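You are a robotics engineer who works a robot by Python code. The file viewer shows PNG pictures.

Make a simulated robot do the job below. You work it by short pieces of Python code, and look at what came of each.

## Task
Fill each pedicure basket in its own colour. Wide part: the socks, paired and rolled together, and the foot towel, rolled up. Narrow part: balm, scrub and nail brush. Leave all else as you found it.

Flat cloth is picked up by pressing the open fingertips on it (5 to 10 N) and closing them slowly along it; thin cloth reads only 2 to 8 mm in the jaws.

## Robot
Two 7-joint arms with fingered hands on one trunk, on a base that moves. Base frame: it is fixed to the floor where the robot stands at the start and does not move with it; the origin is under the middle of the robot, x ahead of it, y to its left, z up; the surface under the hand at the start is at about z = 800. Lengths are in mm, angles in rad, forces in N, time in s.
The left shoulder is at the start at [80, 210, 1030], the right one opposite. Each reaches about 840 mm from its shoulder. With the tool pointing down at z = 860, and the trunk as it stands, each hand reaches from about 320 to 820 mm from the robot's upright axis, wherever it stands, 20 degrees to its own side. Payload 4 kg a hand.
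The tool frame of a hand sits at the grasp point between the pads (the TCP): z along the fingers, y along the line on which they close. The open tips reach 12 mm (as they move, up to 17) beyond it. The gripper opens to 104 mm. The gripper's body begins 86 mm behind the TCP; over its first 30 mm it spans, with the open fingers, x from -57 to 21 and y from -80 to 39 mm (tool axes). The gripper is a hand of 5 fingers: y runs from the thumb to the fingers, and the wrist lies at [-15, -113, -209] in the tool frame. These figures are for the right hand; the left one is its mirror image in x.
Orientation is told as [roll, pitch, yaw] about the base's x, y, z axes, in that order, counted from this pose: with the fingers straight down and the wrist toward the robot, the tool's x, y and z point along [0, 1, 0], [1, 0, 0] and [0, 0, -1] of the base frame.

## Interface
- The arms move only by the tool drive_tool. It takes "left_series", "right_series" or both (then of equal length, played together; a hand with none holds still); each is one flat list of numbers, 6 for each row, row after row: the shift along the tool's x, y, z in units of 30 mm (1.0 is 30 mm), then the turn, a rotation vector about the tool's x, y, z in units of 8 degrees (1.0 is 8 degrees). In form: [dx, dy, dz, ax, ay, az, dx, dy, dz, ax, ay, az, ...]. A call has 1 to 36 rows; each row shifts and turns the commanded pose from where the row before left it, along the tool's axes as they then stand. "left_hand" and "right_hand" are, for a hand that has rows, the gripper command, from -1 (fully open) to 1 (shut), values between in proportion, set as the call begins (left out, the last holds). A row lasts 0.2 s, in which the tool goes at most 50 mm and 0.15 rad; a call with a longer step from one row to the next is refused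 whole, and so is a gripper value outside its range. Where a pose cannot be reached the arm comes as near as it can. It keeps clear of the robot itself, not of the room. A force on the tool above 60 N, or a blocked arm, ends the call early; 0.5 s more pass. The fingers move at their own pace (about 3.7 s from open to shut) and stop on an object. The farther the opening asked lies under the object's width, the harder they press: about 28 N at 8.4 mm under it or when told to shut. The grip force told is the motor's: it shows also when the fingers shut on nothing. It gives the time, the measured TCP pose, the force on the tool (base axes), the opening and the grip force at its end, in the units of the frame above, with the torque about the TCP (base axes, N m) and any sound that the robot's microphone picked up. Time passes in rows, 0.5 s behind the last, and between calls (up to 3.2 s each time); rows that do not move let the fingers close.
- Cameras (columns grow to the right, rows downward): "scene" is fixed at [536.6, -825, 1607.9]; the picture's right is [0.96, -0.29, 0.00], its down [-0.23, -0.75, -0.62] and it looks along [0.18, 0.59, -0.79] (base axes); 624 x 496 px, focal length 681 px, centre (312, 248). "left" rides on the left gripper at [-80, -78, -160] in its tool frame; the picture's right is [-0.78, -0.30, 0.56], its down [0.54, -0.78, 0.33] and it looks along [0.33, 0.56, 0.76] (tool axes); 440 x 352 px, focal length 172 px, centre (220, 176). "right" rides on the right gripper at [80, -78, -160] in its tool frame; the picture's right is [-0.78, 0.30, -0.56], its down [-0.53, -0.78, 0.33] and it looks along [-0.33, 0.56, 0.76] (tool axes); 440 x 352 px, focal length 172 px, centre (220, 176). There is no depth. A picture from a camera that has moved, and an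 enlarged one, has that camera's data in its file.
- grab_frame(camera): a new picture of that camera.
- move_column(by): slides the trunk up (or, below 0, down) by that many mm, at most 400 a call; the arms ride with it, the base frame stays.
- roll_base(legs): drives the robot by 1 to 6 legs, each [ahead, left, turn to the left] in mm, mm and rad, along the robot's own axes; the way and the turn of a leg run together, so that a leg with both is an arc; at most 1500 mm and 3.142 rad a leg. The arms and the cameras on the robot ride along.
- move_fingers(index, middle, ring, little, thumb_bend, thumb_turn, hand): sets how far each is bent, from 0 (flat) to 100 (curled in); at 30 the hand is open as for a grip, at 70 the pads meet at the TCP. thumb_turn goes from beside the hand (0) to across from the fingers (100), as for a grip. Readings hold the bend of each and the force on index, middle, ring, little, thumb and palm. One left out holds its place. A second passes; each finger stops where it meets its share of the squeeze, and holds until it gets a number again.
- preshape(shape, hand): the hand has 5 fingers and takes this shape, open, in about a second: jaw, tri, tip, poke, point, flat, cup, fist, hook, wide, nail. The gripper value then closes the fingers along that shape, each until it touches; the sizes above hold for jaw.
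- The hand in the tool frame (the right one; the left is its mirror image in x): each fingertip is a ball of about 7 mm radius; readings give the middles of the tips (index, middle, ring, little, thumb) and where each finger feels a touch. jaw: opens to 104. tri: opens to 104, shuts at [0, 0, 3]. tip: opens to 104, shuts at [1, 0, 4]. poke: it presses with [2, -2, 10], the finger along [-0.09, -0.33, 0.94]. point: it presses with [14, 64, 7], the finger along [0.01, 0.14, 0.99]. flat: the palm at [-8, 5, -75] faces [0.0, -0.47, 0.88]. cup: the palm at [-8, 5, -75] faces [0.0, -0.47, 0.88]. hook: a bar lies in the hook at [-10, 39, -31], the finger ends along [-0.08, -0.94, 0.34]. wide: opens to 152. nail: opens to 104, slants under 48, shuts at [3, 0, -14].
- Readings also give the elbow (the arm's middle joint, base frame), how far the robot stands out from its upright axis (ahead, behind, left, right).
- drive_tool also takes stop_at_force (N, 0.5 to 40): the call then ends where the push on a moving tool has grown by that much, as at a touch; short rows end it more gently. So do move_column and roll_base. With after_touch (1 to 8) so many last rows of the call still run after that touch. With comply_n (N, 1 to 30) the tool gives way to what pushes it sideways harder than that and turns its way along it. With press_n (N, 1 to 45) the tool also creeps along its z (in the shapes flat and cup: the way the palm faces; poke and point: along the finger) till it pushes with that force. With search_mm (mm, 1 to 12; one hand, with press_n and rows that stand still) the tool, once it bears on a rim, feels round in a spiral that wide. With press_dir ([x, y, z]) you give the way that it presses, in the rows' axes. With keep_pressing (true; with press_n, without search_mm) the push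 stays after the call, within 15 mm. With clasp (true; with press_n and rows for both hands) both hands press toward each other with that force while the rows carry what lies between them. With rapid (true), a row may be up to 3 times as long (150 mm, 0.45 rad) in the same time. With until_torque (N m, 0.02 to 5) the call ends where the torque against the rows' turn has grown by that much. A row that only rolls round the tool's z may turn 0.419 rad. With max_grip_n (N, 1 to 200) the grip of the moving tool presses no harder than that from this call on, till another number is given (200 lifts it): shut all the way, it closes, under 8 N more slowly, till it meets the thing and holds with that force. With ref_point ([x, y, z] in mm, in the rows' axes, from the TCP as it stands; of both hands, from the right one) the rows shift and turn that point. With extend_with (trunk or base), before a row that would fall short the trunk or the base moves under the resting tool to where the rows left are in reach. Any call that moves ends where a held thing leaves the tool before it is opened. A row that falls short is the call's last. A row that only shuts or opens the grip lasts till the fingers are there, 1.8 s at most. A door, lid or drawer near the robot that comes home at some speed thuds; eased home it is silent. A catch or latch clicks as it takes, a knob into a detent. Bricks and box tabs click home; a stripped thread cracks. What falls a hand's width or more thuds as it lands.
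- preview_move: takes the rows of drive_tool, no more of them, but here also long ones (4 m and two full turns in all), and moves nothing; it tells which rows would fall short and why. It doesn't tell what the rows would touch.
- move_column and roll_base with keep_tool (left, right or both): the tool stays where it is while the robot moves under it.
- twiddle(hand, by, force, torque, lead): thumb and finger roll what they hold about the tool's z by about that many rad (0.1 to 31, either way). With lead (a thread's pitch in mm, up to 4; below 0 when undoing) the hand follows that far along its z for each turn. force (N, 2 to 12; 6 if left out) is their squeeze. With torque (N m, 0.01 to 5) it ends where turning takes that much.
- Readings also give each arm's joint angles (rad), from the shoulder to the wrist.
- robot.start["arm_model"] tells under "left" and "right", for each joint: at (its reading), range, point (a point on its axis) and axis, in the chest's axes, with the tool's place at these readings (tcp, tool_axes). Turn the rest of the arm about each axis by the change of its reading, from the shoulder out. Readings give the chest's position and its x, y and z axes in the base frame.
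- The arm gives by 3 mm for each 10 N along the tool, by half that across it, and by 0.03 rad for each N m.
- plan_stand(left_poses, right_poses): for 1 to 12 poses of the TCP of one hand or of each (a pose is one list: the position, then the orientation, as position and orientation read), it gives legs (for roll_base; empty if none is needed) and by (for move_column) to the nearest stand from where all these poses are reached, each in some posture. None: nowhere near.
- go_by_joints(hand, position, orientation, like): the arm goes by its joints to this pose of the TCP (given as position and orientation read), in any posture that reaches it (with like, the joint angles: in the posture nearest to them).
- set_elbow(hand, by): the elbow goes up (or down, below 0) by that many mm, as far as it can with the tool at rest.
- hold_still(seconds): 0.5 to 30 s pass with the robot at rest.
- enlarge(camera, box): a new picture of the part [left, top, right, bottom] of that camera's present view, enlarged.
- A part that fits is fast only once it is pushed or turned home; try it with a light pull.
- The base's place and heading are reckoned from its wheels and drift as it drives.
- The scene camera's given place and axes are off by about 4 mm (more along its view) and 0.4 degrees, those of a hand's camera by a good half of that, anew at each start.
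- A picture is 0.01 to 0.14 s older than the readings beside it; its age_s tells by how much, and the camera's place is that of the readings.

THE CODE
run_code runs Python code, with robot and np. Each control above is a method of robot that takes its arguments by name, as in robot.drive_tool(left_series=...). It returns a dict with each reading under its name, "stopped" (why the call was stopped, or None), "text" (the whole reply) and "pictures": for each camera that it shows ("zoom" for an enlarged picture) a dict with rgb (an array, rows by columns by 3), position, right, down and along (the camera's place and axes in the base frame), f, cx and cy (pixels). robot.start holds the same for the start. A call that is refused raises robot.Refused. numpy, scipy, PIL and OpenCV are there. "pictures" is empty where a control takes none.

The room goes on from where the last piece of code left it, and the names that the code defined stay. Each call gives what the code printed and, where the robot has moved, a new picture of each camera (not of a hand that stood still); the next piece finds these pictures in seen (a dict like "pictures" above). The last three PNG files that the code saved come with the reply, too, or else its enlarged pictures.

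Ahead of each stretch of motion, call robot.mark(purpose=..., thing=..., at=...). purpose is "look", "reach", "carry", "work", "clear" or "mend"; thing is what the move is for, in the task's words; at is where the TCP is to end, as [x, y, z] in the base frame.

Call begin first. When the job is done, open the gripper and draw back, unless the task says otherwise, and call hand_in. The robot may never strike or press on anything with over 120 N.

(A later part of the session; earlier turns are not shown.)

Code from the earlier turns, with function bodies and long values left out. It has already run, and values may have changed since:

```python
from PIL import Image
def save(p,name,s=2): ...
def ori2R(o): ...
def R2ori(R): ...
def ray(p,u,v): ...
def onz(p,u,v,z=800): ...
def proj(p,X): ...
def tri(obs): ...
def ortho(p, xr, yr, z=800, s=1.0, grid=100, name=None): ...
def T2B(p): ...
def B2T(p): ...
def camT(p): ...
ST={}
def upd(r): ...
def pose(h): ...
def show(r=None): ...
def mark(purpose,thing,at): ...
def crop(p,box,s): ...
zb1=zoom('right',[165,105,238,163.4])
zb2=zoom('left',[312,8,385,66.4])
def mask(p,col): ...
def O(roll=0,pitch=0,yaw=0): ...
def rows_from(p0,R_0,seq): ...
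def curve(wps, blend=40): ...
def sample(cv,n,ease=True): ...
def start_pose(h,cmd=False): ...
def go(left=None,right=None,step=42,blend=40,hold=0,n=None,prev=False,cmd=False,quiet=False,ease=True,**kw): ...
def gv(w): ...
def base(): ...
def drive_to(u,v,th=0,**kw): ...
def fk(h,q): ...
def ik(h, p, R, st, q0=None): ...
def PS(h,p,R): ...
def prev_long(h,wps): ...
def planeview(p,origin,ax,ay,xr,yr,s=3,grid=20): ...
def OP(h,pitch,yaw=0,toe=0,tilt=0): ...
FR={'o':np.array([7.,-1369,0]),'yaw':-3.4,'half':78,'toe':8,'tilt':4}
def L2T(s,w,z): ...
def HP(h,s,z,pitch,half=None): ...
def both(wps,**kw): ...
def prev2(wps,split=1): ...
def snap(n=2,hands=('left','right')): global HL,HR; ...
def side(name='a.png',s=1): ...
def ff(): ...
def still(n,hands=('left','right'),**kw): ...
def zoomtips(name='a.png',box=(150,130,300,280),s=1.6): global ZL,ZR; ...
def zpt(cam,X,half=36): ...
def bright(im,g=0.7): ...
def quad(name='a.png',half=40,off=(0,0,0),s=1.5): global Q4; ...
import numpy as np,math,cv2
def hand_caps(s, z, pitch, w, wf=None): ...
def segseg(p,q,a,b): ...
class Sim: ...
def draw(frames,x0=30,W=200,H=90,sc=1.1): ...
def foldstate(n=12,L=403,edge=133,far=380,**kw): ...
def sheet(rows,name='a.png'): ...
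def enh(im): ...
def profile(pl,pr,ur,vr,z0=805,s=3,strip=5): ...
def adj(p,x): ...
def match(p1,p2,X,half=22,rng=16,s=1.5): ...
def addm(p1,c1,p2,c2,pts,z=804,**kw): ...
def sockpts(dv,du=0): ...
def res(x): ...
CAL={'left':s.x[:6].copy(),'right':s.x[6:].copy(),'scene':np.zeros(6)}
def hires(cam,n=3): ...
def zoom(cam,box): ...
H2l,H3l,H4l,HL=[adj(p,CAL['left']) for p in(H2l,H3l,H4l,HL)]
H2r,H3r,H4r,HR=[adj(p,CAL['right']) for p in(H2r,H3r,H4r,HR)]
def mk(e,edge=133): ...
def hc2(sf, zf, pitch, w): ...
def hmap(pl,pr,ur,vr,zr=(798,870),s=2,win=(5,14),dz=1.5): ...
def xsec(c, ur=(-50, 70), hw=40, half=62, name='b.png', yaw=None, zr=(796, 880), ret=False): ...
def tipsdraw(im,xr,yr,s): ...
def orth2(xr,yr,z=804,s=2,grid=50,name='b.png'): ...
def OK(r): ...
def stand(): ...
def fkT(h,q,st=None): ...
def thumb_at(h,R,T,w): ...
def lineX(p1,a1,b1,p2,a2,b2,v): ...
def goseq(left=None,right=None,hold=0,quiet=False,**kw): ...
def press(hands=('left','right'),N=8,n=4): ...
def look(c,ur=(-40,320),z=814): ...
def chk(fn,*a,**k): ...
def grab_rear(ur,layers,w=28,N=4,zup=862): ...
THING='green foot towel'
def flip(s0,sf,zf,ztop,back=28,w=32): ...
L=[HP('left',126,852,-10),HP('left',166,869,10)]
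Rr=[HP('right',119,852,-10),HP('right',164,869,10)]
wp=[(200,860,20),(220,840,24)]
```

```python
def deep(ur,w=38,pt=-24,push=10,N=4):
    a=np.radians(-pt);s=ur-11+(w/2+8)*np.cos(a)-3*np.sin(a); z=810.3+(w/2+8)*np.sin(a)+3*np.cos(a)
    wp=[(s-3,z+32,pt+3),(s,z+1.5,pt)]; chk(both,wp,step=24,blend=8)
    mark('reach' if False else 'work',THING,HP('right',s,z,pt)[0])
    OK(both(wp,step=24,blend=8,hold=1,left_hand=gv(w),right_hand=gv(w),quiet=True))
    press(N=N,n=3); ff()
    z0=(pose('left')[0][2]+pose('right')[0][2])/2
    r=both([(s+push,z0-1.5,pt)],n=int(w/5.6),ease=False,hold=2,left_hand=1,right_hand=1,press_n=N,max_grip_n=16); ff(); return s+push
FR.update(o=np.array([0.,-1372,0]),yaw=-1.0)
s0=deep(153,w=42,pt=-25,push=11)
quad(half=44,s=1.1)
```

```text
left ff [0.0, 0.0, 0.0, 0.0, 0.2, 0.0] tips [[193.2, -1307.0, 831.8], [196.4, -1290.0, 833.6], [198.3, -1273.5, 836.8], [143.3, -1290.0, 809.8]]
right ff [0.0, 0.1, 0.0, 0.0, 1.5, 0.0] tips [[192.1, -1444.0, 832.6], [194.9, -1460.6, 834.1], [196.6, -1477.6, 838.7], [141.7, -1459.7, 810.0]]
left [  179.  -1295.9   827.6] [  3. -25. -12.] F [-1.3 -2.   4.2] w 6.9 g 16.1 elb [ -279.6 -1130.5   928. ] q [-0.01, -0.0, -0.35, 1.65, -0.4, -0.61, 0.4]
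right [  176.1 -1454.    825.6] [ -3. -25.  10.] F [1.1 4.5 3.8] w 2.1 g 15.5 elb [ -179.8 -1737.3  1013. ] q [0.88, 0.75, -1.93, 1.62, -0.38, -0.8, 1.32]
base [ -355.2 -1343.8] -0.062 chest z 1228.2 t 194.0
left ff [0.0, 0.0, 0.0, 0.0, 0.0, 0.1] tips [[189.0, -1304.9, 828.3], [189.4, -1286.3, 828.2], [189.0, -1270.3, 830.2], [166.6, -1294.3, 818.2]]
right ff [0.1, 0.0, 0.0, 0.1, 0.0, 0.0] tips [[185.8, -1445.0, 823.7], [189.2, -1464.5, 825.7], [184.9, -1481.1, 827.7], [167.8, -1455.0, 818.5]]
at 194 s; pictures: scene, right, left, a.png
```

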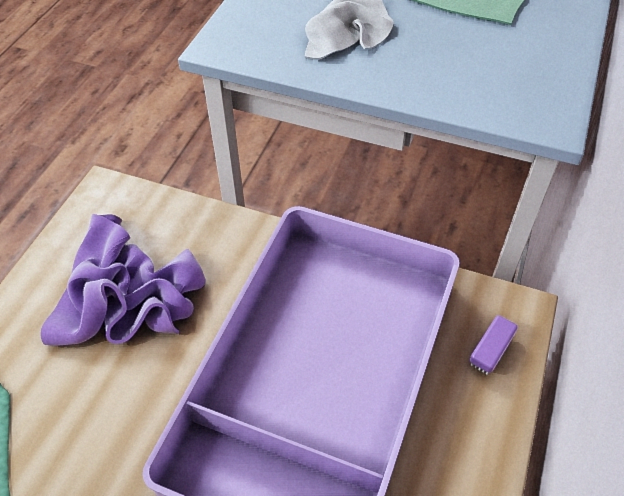

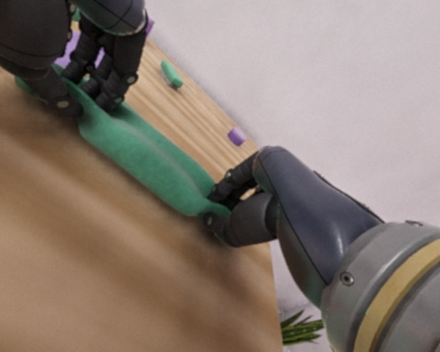

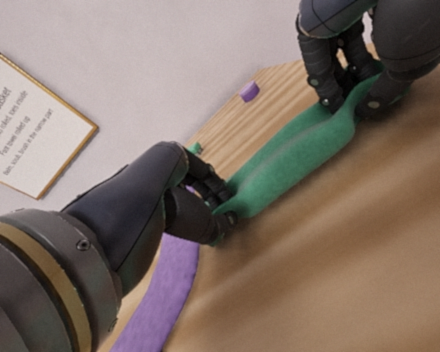

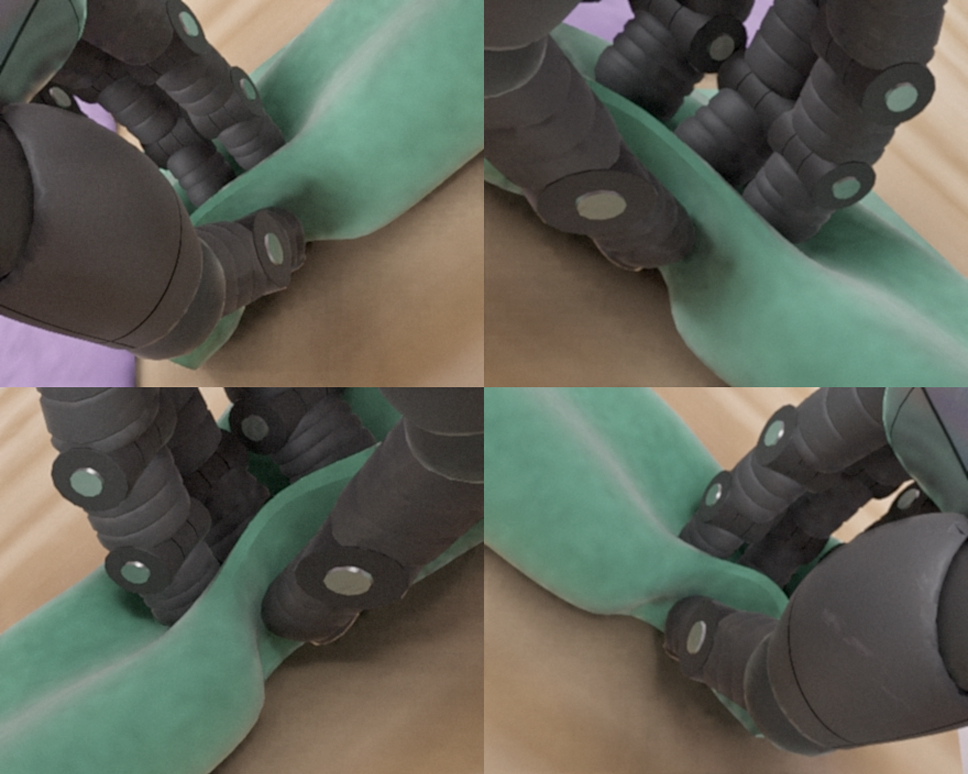

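```python
wp=[(192,856,-12),(218,890,0),(225,990,0)]; chk(both,wp,step=25,blend=15)
mark('carry',THING,HP('right',*wp[-1])[0])
r=both(wp,step=25,blend=15,hold=1)
zoomtips(box=(0,40,320,296),s=1.5)
xsec([222,-1375,950],ur=(-55,65),hw=40,name='c.png',zr=(870,1005))
```

```text
left [  227.7 -1295.4   986.6] [ -2.   0. -11.] F [-2.5 -3.4 -0.8] w 1.4 g 16.3 elb [  -78.3 -1151.2   991. ] q [-0.04, 0.72, -0.27, 1.57, 0.1, -1.62, 0.22]
right [  225.2 -1457.1   987.3] [2. 0. 9.] F [-1.8  3.6  0.4] w 0.0 g 16.0 elb [  -56.8 -1741.6  1171. ] q [0.54, 1.38, -1.48, 1.52, 0.94, -1.17, 0.83]
base [ -355.2 -1343.8] -0.062 chest z 1229.2 t 196.9
at 199 s; pictures: scene, right, left, a.png, c.png
```

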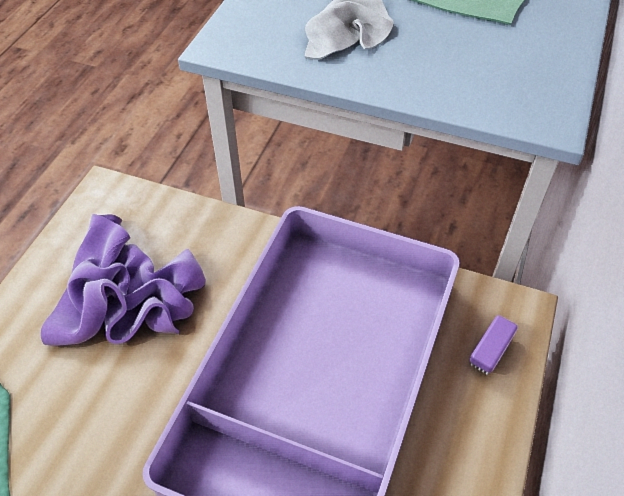

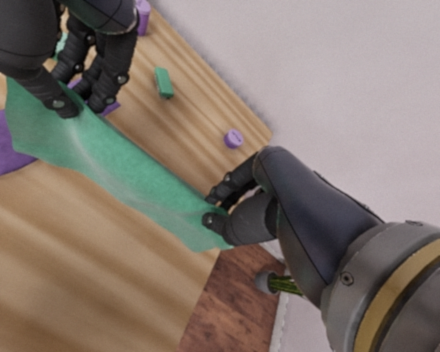

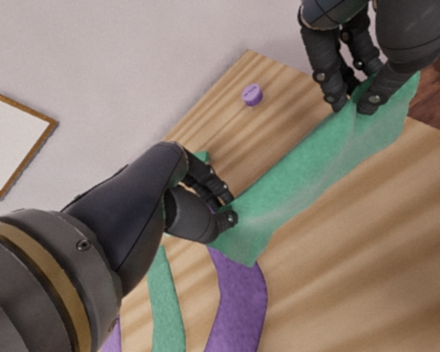

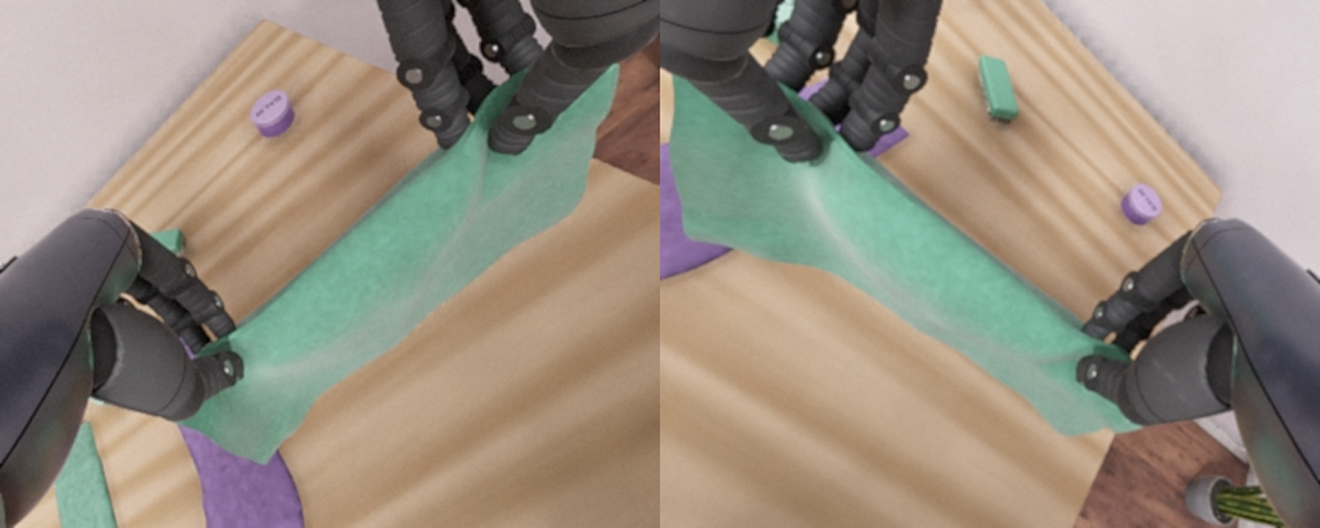

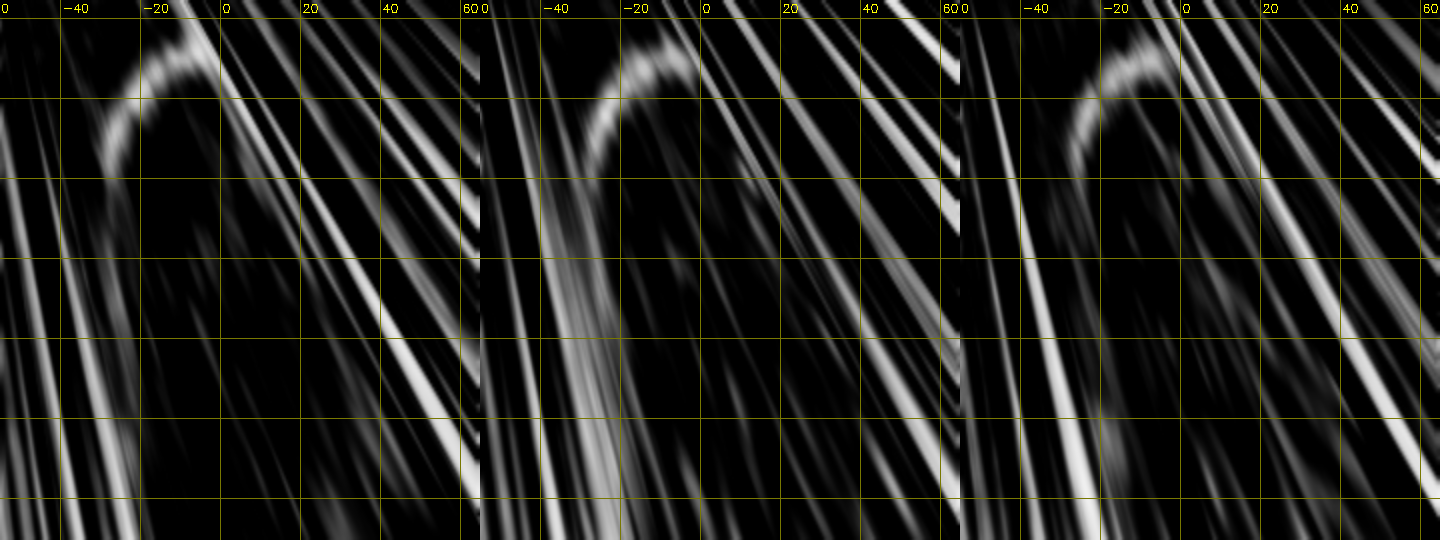

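```python
print(tri([(ZL,265/1.5,462/1.5),(ZR,28/1.5,237/1.5)]),tri([(ZL,580/1.5,203/1.5),(ZR,408/1.5,436/1.5)]))
mark('carry',THING,[440,-870,990])
r=drive_to(-140,-835,0.0)
snap(3); orth2((330,730),(-1050,-560),z=866,s=1.6,grid=50)
```

```text
(array([  178.3, -1248.8,   883. ]), [5.6404193865239, 5.640419386523807]) (array([  198.5, -1506. ,   877.4]), [3.270697339784177, 3.2706973397842187])
left [ 443.7 -745.3  985.9] [-2.  0. -8.] F [-1.3 -3.  -0.6] w 0.3 g 15.9 elb [ 129.5 -620.4  991. ] q [-0.04, 0.72, -0.27, 1.57, 0.1, -1.62, 0.22]
right [ 451.5 -906.7  986.7] [ 2.  0. 12.] F [-0.6  2.8  0.2] w 0.0 g 16.1 elb [  187.8 -1208.3  1171. ] q [0.54, 1.38, -1.48, 1.51, 0.94, -1.16, 0.83]
base [-134.5 -829.6] -0.004 chest z 1229.2 t 202.4
at 203 s; pictures: scene, right, left, b.png
```

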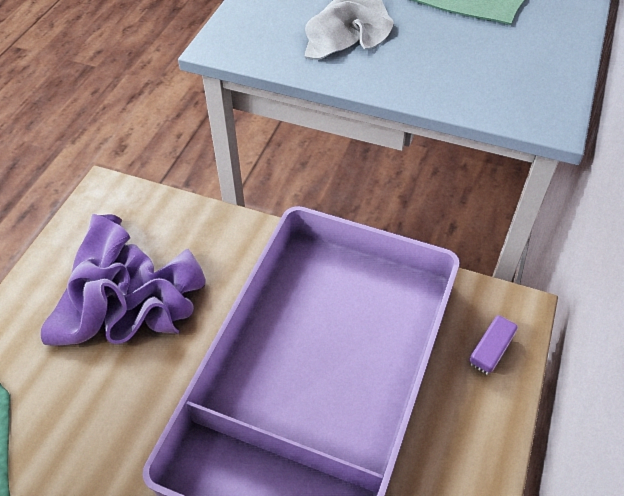

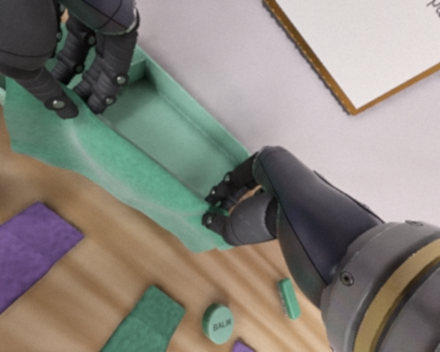

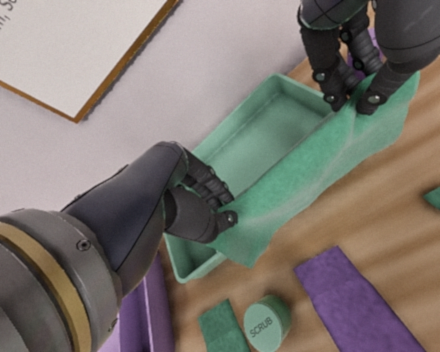

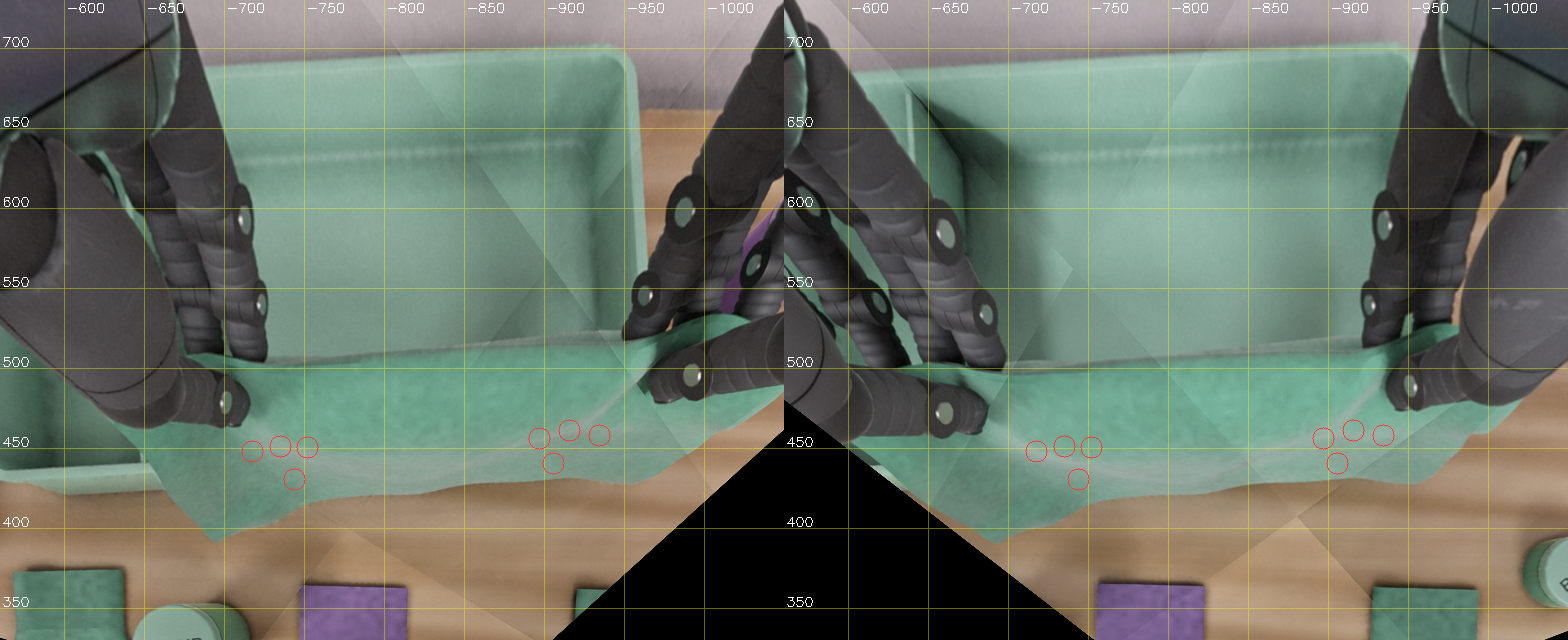

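```python
FR.update(o=np.array([500.,-802,0]),yaw=3.2,half=80.5)
wp=[(30,985,0),(38,912,0),(8,892,0),(-6,872,2),(12,866,6),(38,857,11),(54,843,13)]
chk(both,wp,step=20,blend=10)
mark('carry',THING,HP('right',*wp[-1])[0])
OK(both(wp[:2],step=28,blend=20,quiet=True))
snap(2); side(s=0.9)
```

```text
at 205 s; pictures: scene, right, left, a.png
```

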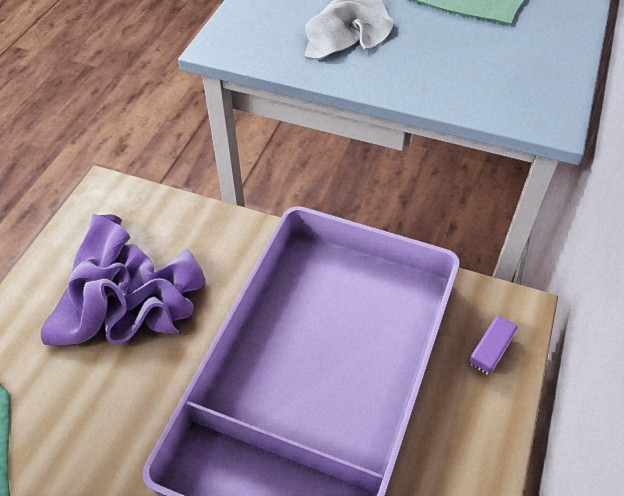

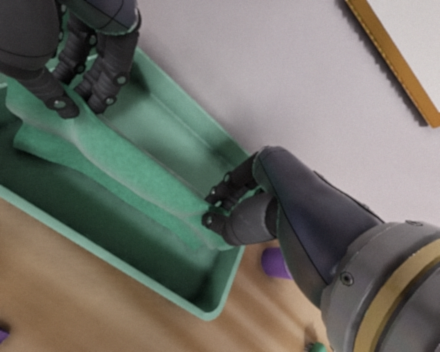

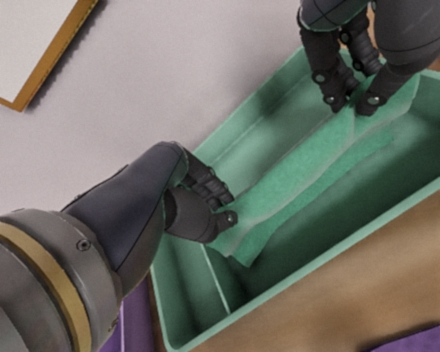

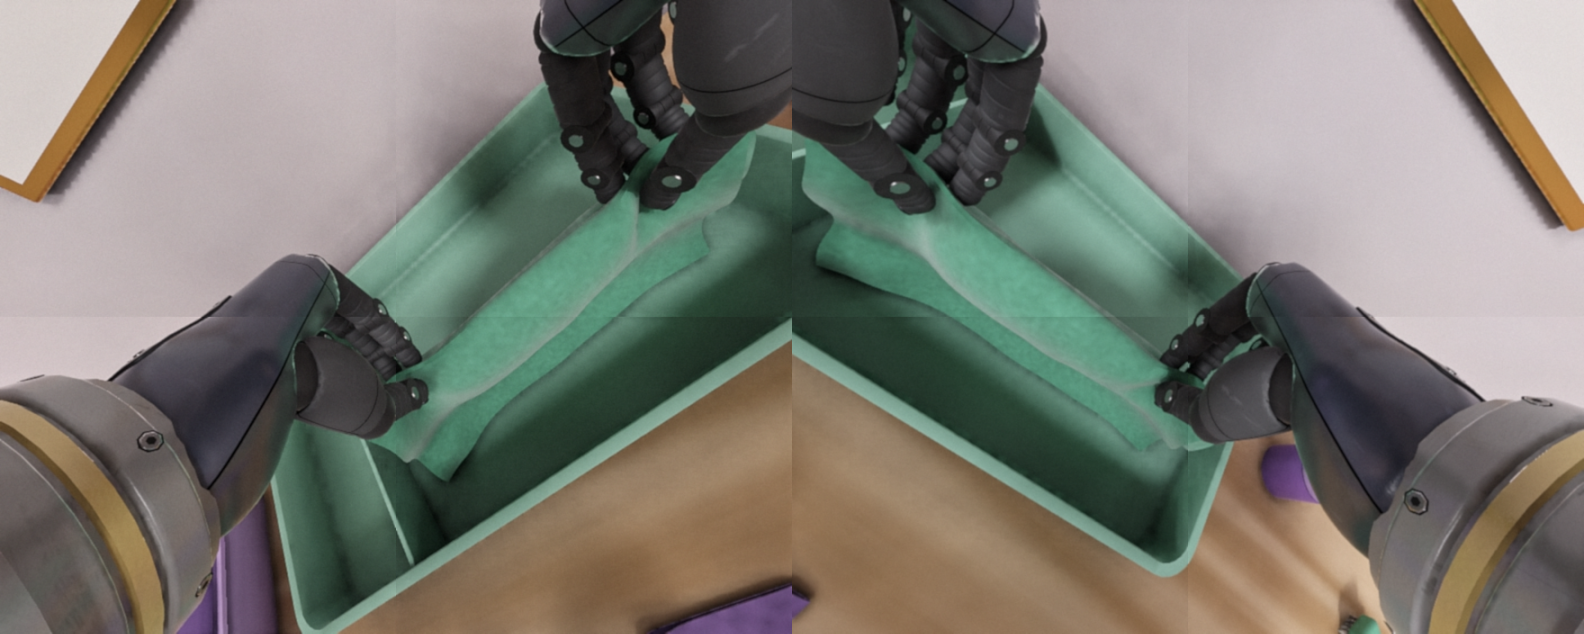

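```python
show()
xsec([520,-802,850],ur=(-55,45),hw=40,name='c.png',zr=(796,925),half=60)
print(tri([(HL,446/.9,481/.9),(HR,(817-792)/.9,267/.9)]),tri([(HL,710/.9,256/.9),(HR,(1143-792)/.9,452/.9)]))
```

```text
left [ 532.9 -719.5  911.6] [-2.  0. -7.] F [-3.2 -1.1 -1.1] w 0.0 g 16.1 elb [ 149.3 -616.9 1007. ] q [-0.01, 0.81, -0.24, 1.11, 0.14, -1.25, 0.12]
right [ 542.  -879.8  911.8] [ 2.  0. 13.] F [-0.5  3.3 -0.8] w 0.0 g 15.7 elb [  217.5 -1136.2  1144. ] q [0.27, 1.29, -1.49, 0.98, 0.96, -0.91, 0.62]
base [-134.5 -829.6] -0.004 chest z 1228.8 t 204.6
(array([ 483.1, -666. ,  798.8]), [1.1794760325451739, 1.1794760325451346]) (array([ 525.4, -936.5,  775.7]), [1.4897407806305336, 1.4897407806305345])
at 205 s; pictures: c.png
```

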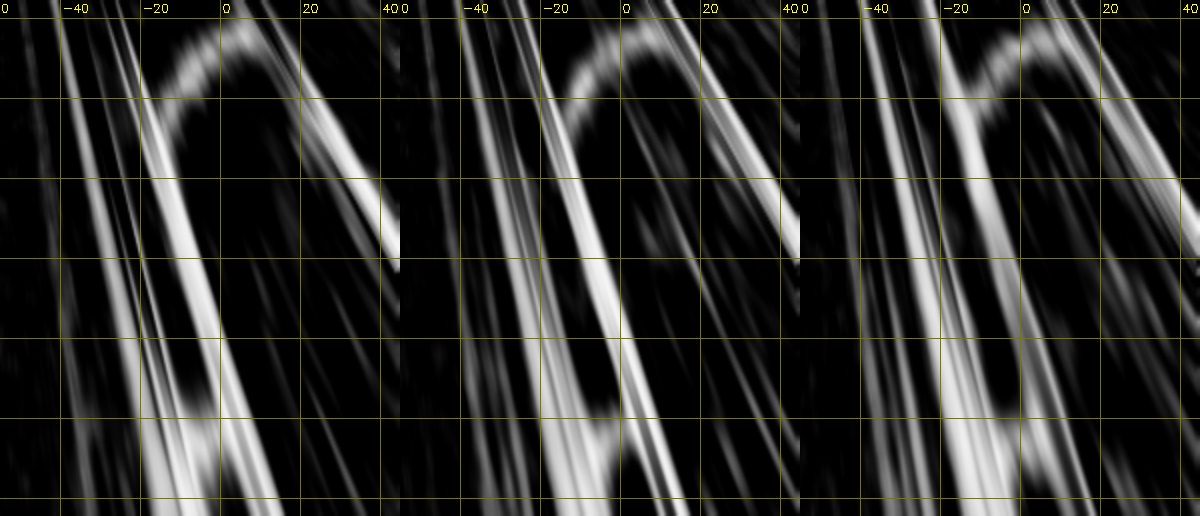

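```python
wp=[(60,930,-2),(90,931,-5),(80,920,-5),(20,908,-2),(2,890,0)]
chk(both,wp,step=24,blend=8)
mark('carry',THING,HP('right',*wp[-1])[0])
OK(both(wp,step=24,blend=8))
snap(2); side(s=0.9)
```

```text
left [ 497.9 -722.   890.5] [-2.  0. -7.] F [-1.2 -0.9 -0.8] w 0.0 g 15.9 elb [ 117.3 -615.8  982. ] q [-0.0, 0.67, -0.24, 1.26, 0.1, -1.26, 0.14]
right [ 507.2 -882.8  890.1] [ 2. -0. 13.] F [-0.5  3.6 -0.3] w 0.0 g 16.6 elb [  202.3 -1157.6  1128. ] q [0.36, 1.23, -1.54, 1.15, 0.85, -0.91, 0.73]
base [-134.5 -829.6] -0.004 chest z 1229.4 t 206.8
at 207 s; pictures: scene, right, left, a.png
```

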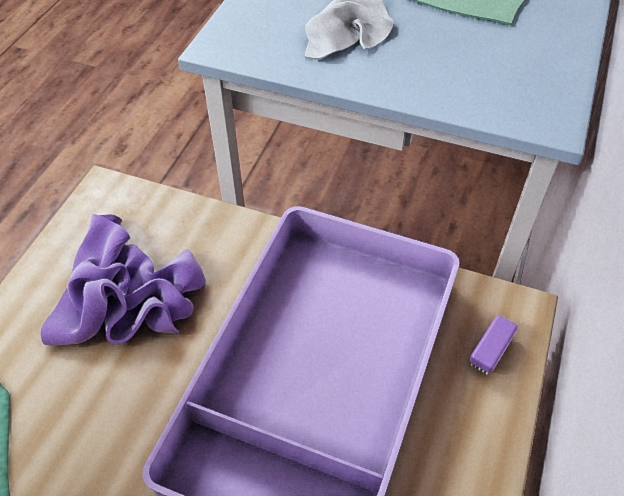

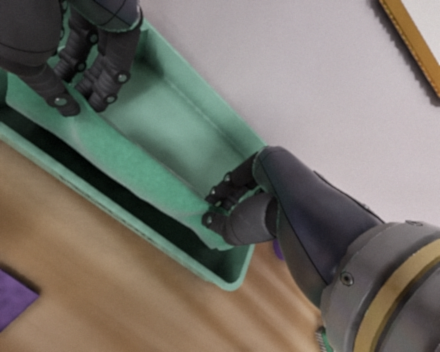

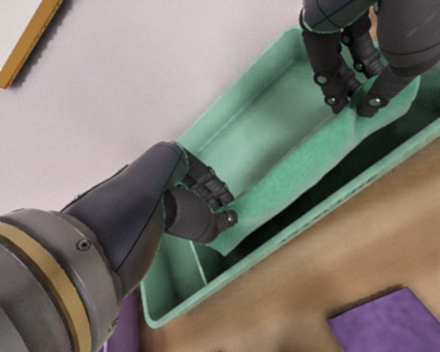

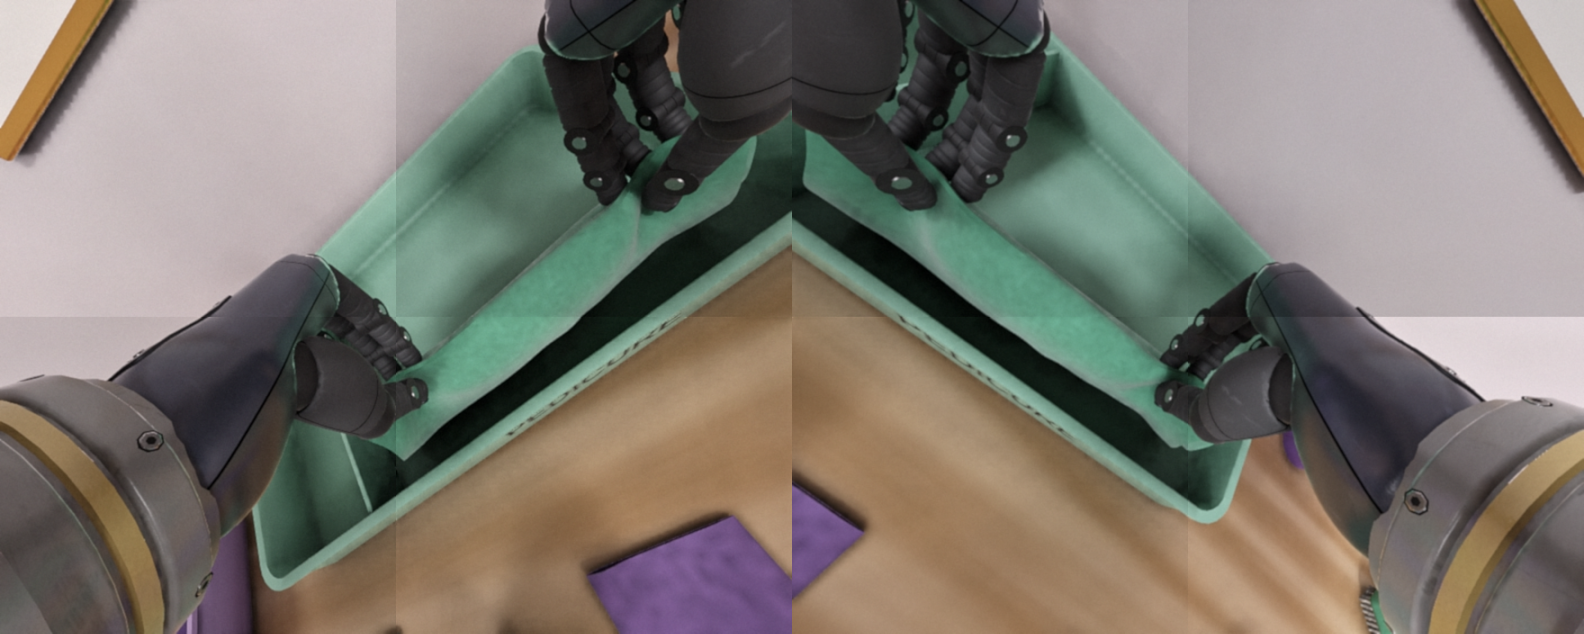

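```python
wp=[(-6,872,2),(16,868,6),(42,858,11),(58,844,13)]
chk(both,wp,step=18,blend=8)
mark('carry',THING,HP('right',*wp[-1])[0])
OK(both(wp,step=18,blend=8,quiet=True))
mark('clear',THING,HP('right',10,950,0)[0])
OK(both([(58,846,13)],n=1,hold=3,left_hand=gv(34),right_hand=gv(34),quiet=True))
r=both([(58,875,8),(20,945,0)],step=35,blend=15)
snap(2); side(s=0.9)
xsec([525,-802,825],ur=(-55,65),hw=45,name='c.png',zr=(796,866),half=50)
snap(3); orth2((400,720),(-1000,-600),z=825,s=1.6,grid=50)
```

```text
left [ 514.8 -720.3  945.2] [-2.  0. -7.] F [-0.4  0.6 -1.3] w 35.0 g 0.1 elb [ 148.5 -617.4 1007. ] q [-0.01, 0.81, -0.23, 1.24, 0.13, -1.38, 0.14]
right [ 522.8 -881.8  945.8] [ 2.  0. 13.] F [-0.4  2.7 -0.1] w 32.6 g 0.0 elb [  214.9 -1154.4  1163. ] q [0.33, 1.35, -1.5, 1.12, 0.99, -0.98, 0.68]
base [-134.5 -829.6] -0.004 chest z 1229.0 t 212.4
at 212 s; pictures: scene, right, left, a.png, c.png, b.png
```

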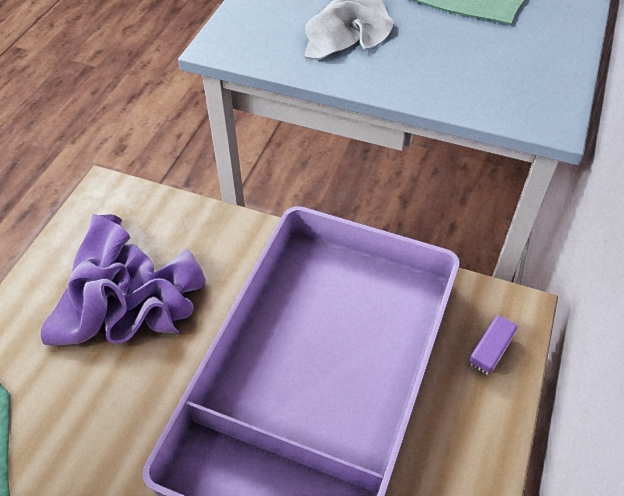

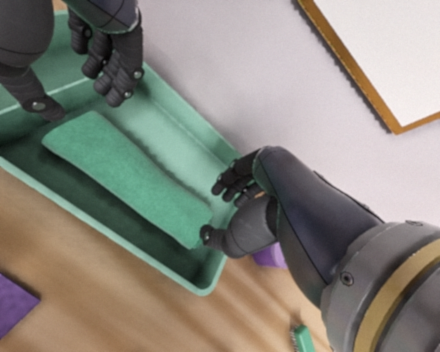

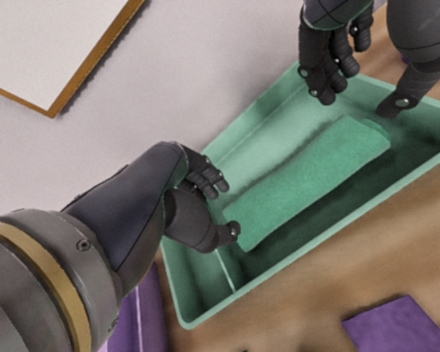

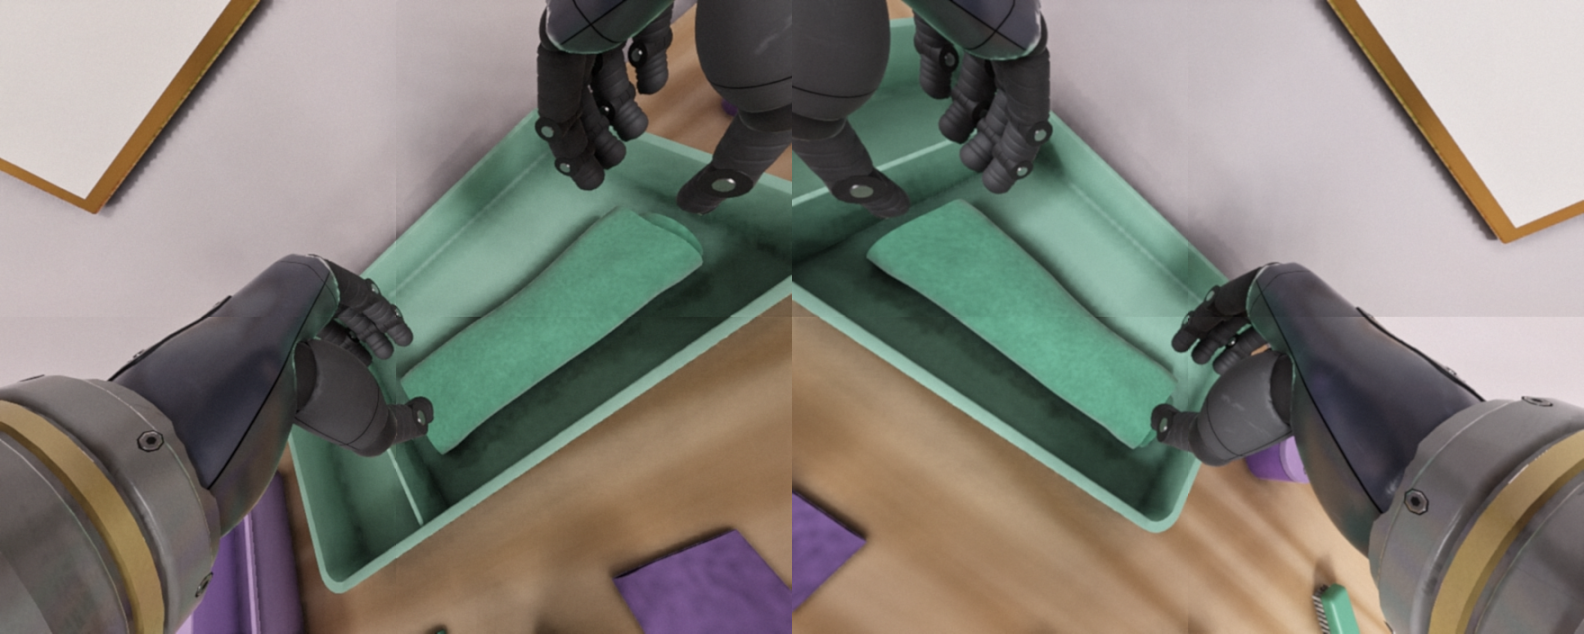

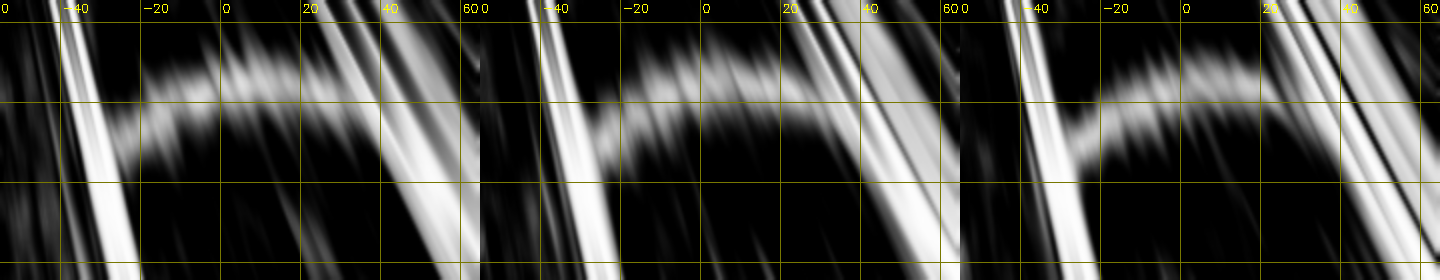

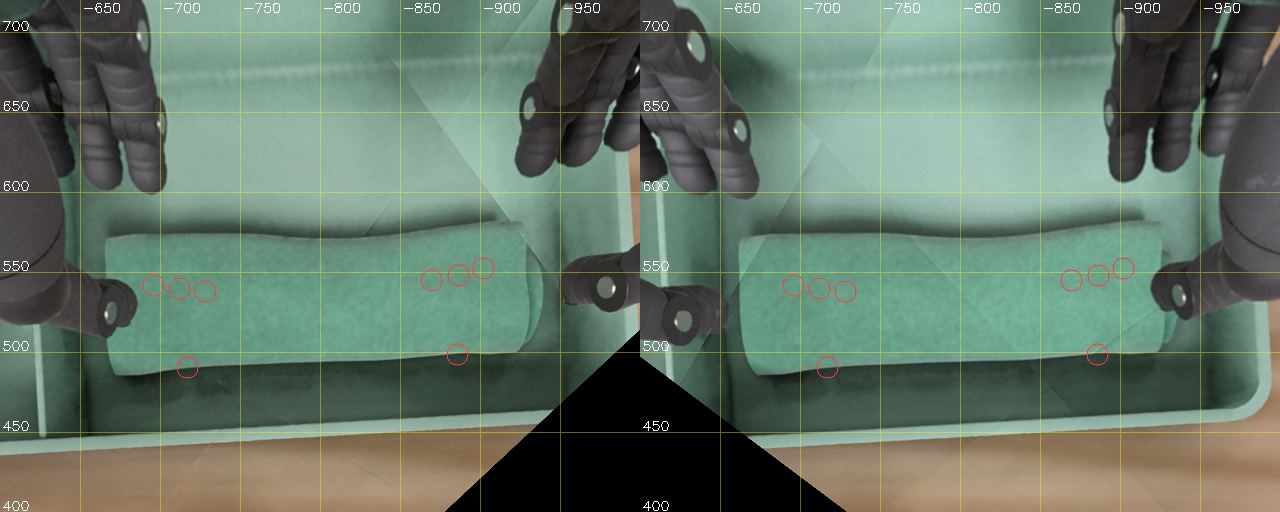

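```python
a=ortho(HL,(400,720),(-720,-500),z=864,s=2,grid=50);b=ortho(HR,(400,720),(-720,-500),z=864,s=2,grid=50);c=ortho(HR,(400,720),(-1320,-1000),z=830,s=2,grid=50)
Image.fromarray(np.hstack([a,b,c])).save('a.png')
for n,o in {'nearL':[(zb1,383/2,293/2),(zb2,(1168-880)/2,412/2)],'nearR':[(zb1,466/2,492/2),(zb2,(1543-880)/2,289/2)],'farR':[(zb1,531/2,472/2),(zb2,(1566-880)/2,199/2)],'farL':[(zb1,444/2,282/2),(zb2,(1170-880)/2,334/2)]}.items(): print(n,tri([(adj(o[0][0],CAL['right']),*o[0][1:]),(adj(o[1][0],CAL['left']),*o[1][1:])])[0])
for h,p,R in(('left',[372,-1080,818],O(0,0,-35)),('left',[372,-1080,818],O(0,0,-50)),('right',[492,-1230,820],O(0,0,-40)),('left',[620,-587,822],O(0,-8,3)),('left',[620,-587,822],O(0,-15,3))):
    q,e,el=ik(h,p,R,stand());print(h,p,np.round(q,2).tolist(),round(e,1),el)
```

```text
nearL [  505.7 -1206.    830.4]
nearR [  459.3 -1261.1   828.2]
farR [  476.4 -1277.    832.5]
farL [  528.1 -1222.1   829.5]
left [372, -1080, 818] [-0.7, 0.88, -0.39, 0.68, 0.04, -0.92, 0.43] 0.0 [ 115.9 -754.5 1023.1]
left [372, -1080, 818] [-0.66, 0.88, -0.36, 0.67, 0.27, -0.87, 0.01] 0.0 [ 122.2 -747.6 1023.9]
right [492, -1230, 820] [0.82, 1.13, -1.62, 0.98, 0.61, -0.97, 1.2] 0.0 [  114.2 -1250.8  1104.3]
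left [620, -587, 822] [0.13, 0.96, -0.2, 0.46, 0.14, -0.63, 0.03] 0.0 [ 176.5 -585.8 1040.3]
left [620, -587, 822] [0.14, 0.85, -0.2, 0.6, 0.11, -0.53, 0.06] 0.0 [ 153.8 -584.8 1015.5]
at 212 s; pictures: a.png
```

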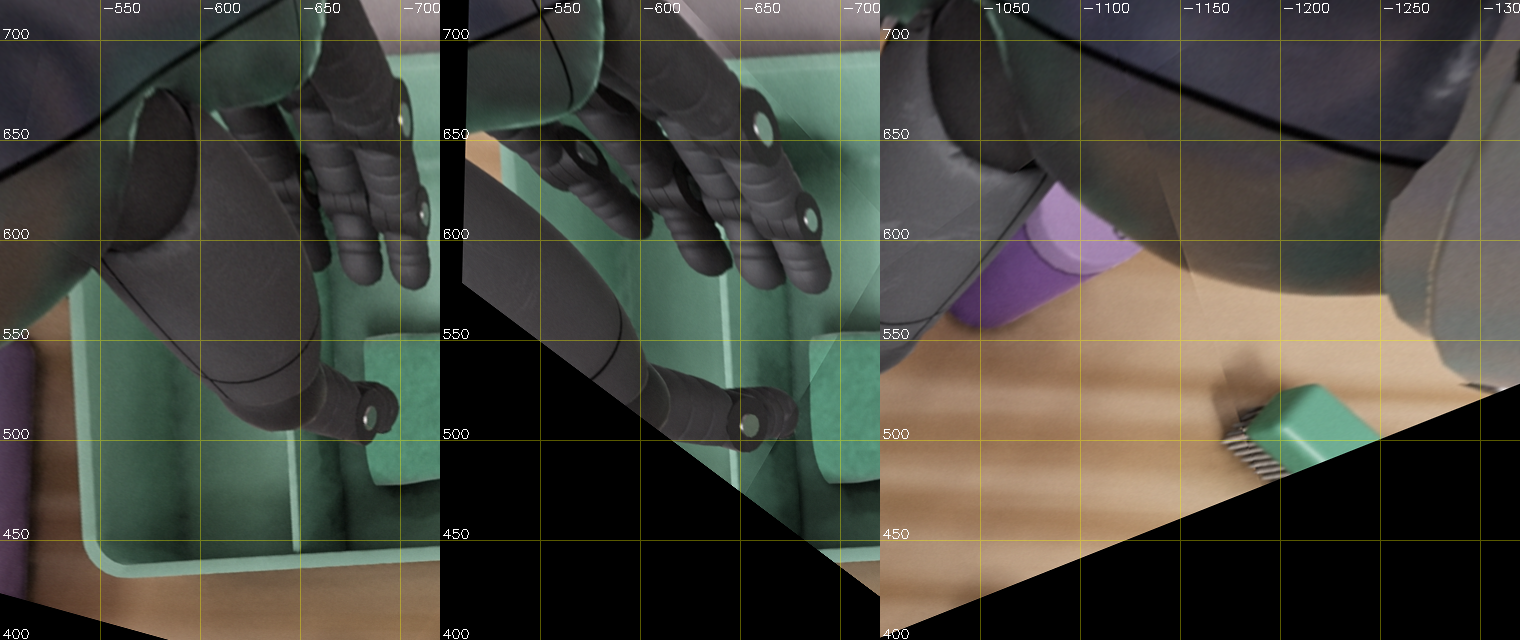

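```python
Rb=O(0,0,-40)
L=[([440,-900,950],O(0,0,-20)),([372,-1082,900],Rb),([372,-1082,868],Rb)]
Rr=[([510,-1100,985],O(0,0,-10)),([500,-1290,960],Rb)]
chk(go,left=L,right=Rr,blend=50)
mark('reach','green balm',L[-1][0])
r=go(left=L,right=Rr,blend=50,left_hand=gv(76),right_hand=gv(56))
snap(3)
a=tipsdraw(ortho(HL,(300,640),(-1320,-1000),z=829,s=2.2,grid=50),(300,640),(-1320,-1000),2.2);b=tipsdraw(ortho(HR,(300,640),(-1320,-1000),z=830,s=2.2,grid=50),(300,640),(-1320,-1000),2.2)
Image.fromarray(np.hstack([a,b])).save('a.png')
```

```text
left [  371.9 -1080.6   866.7] [  0.   0. -40.] F [-0.6 -0.1  1.5] w 75.4 g 0.0 elb [ 129.  -746.8 1027. ] q [-0.64, 0.89, -0.44, 0.84, 0.15, -1.05, 0.31]
right [  502.2 -1289.1   958.1] [  1.  -0. -40.] F [0.1 1.7 0. ] w 55.5 g 0.0 elb [  105.6 -1287.2  1169. ] q [0.93, 1.38, -1.48, 1.07, 0.84, -1.13, 0.96]
base [-134.5 -829.6] -0.004 chest z 1229.0 t 216.0
at 216 s; pictures: scene, right, left, a.png
```

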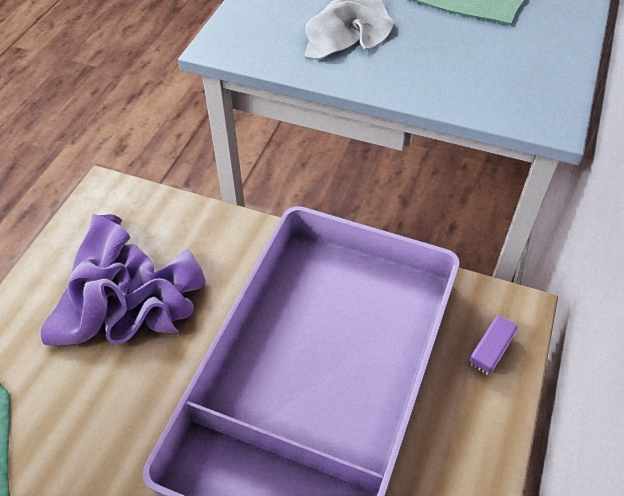

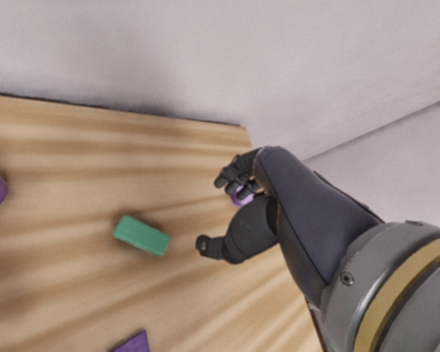

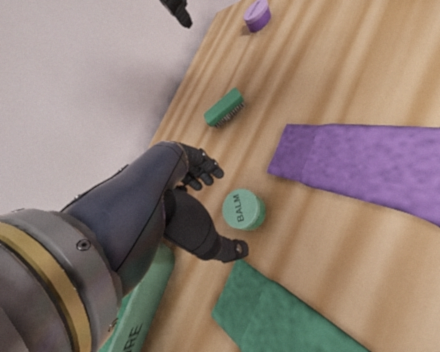

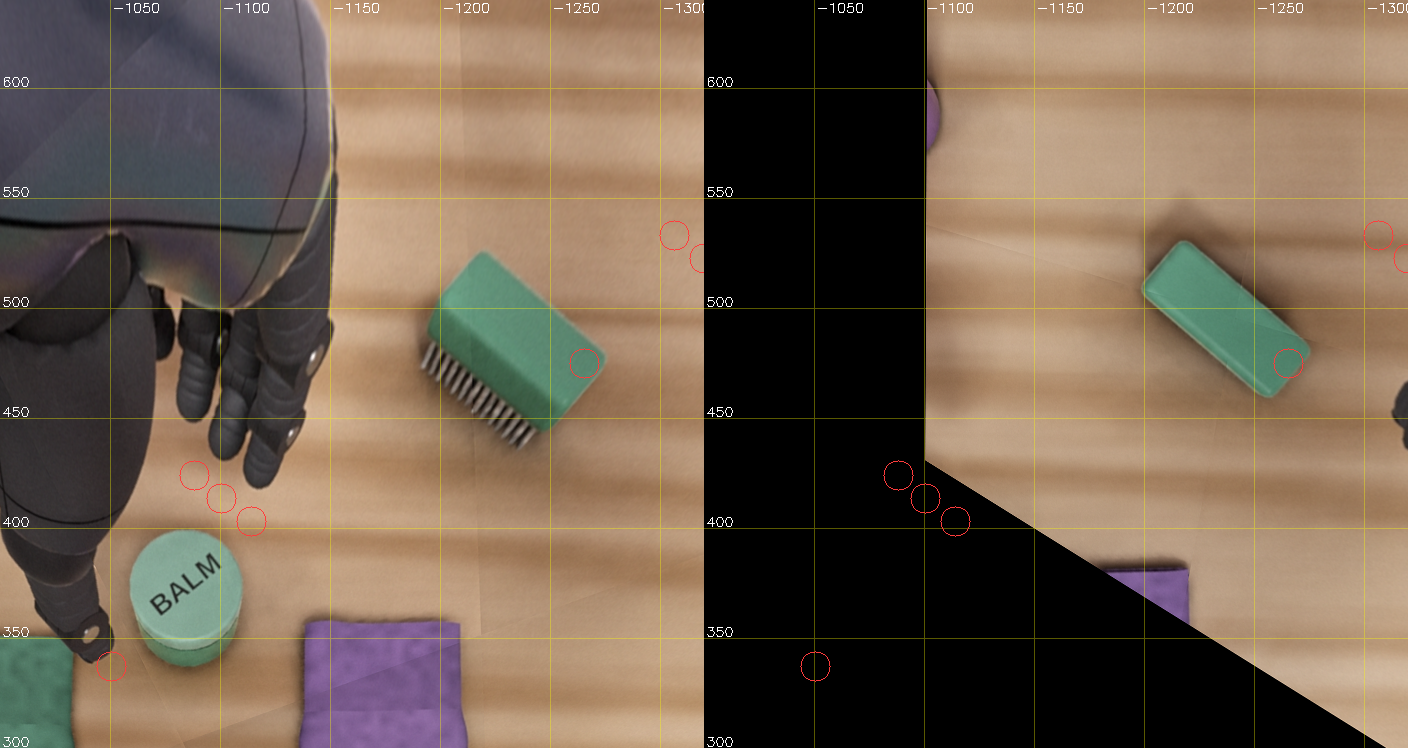

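```python
P=[372.5,-1086.3,817]
mark('reach','green balm',P)
OK(go(left=[([372.5,-1086.3,840],Rb),(P,Rb)],step=22,blend=8,left_hand=gv(68),quiet=True))
r=still(5,['left'],left_hand=gv(36),max_grip_n=14); print(ST['left_finger forces'],ST['left_fingertips'])
```

```text
left [  371.3 -1086.7   816.4] [  0.   0. -40.] F [-1.4 -1.5 -1.5] w 43.8 g 13.5 elb [ 122.6 -751.6 1025. ] q [-0.68, 0.88, -0.44, 0.68, 0.13, -0.9, 0.33]
right [  502.1 -1289.2   958.1] [  1.  -0. -40.] F [ 0.2  1.8 -0.1] w 55.5 g 0.0 elb [  105.6 -1287.2  1169. ] q [0.93, 1.38, -1.48, 1.07, 0.84, -1.13, 0.96]
base [-134.5 -829.6] -0.004 chest z 1229.0 t 219.3
[7.2, 4.6, 1.0, 0.0, 12.8, 0.0] [[-5.9, 27.3, 3.3], [12.5, 29.9, 4.1], [28.0, 21.6, -0.4], [41.8, 24.7, -11.4], [0.4, -30.7, 2.8]]
at 219 s; pictures: scene, left
```

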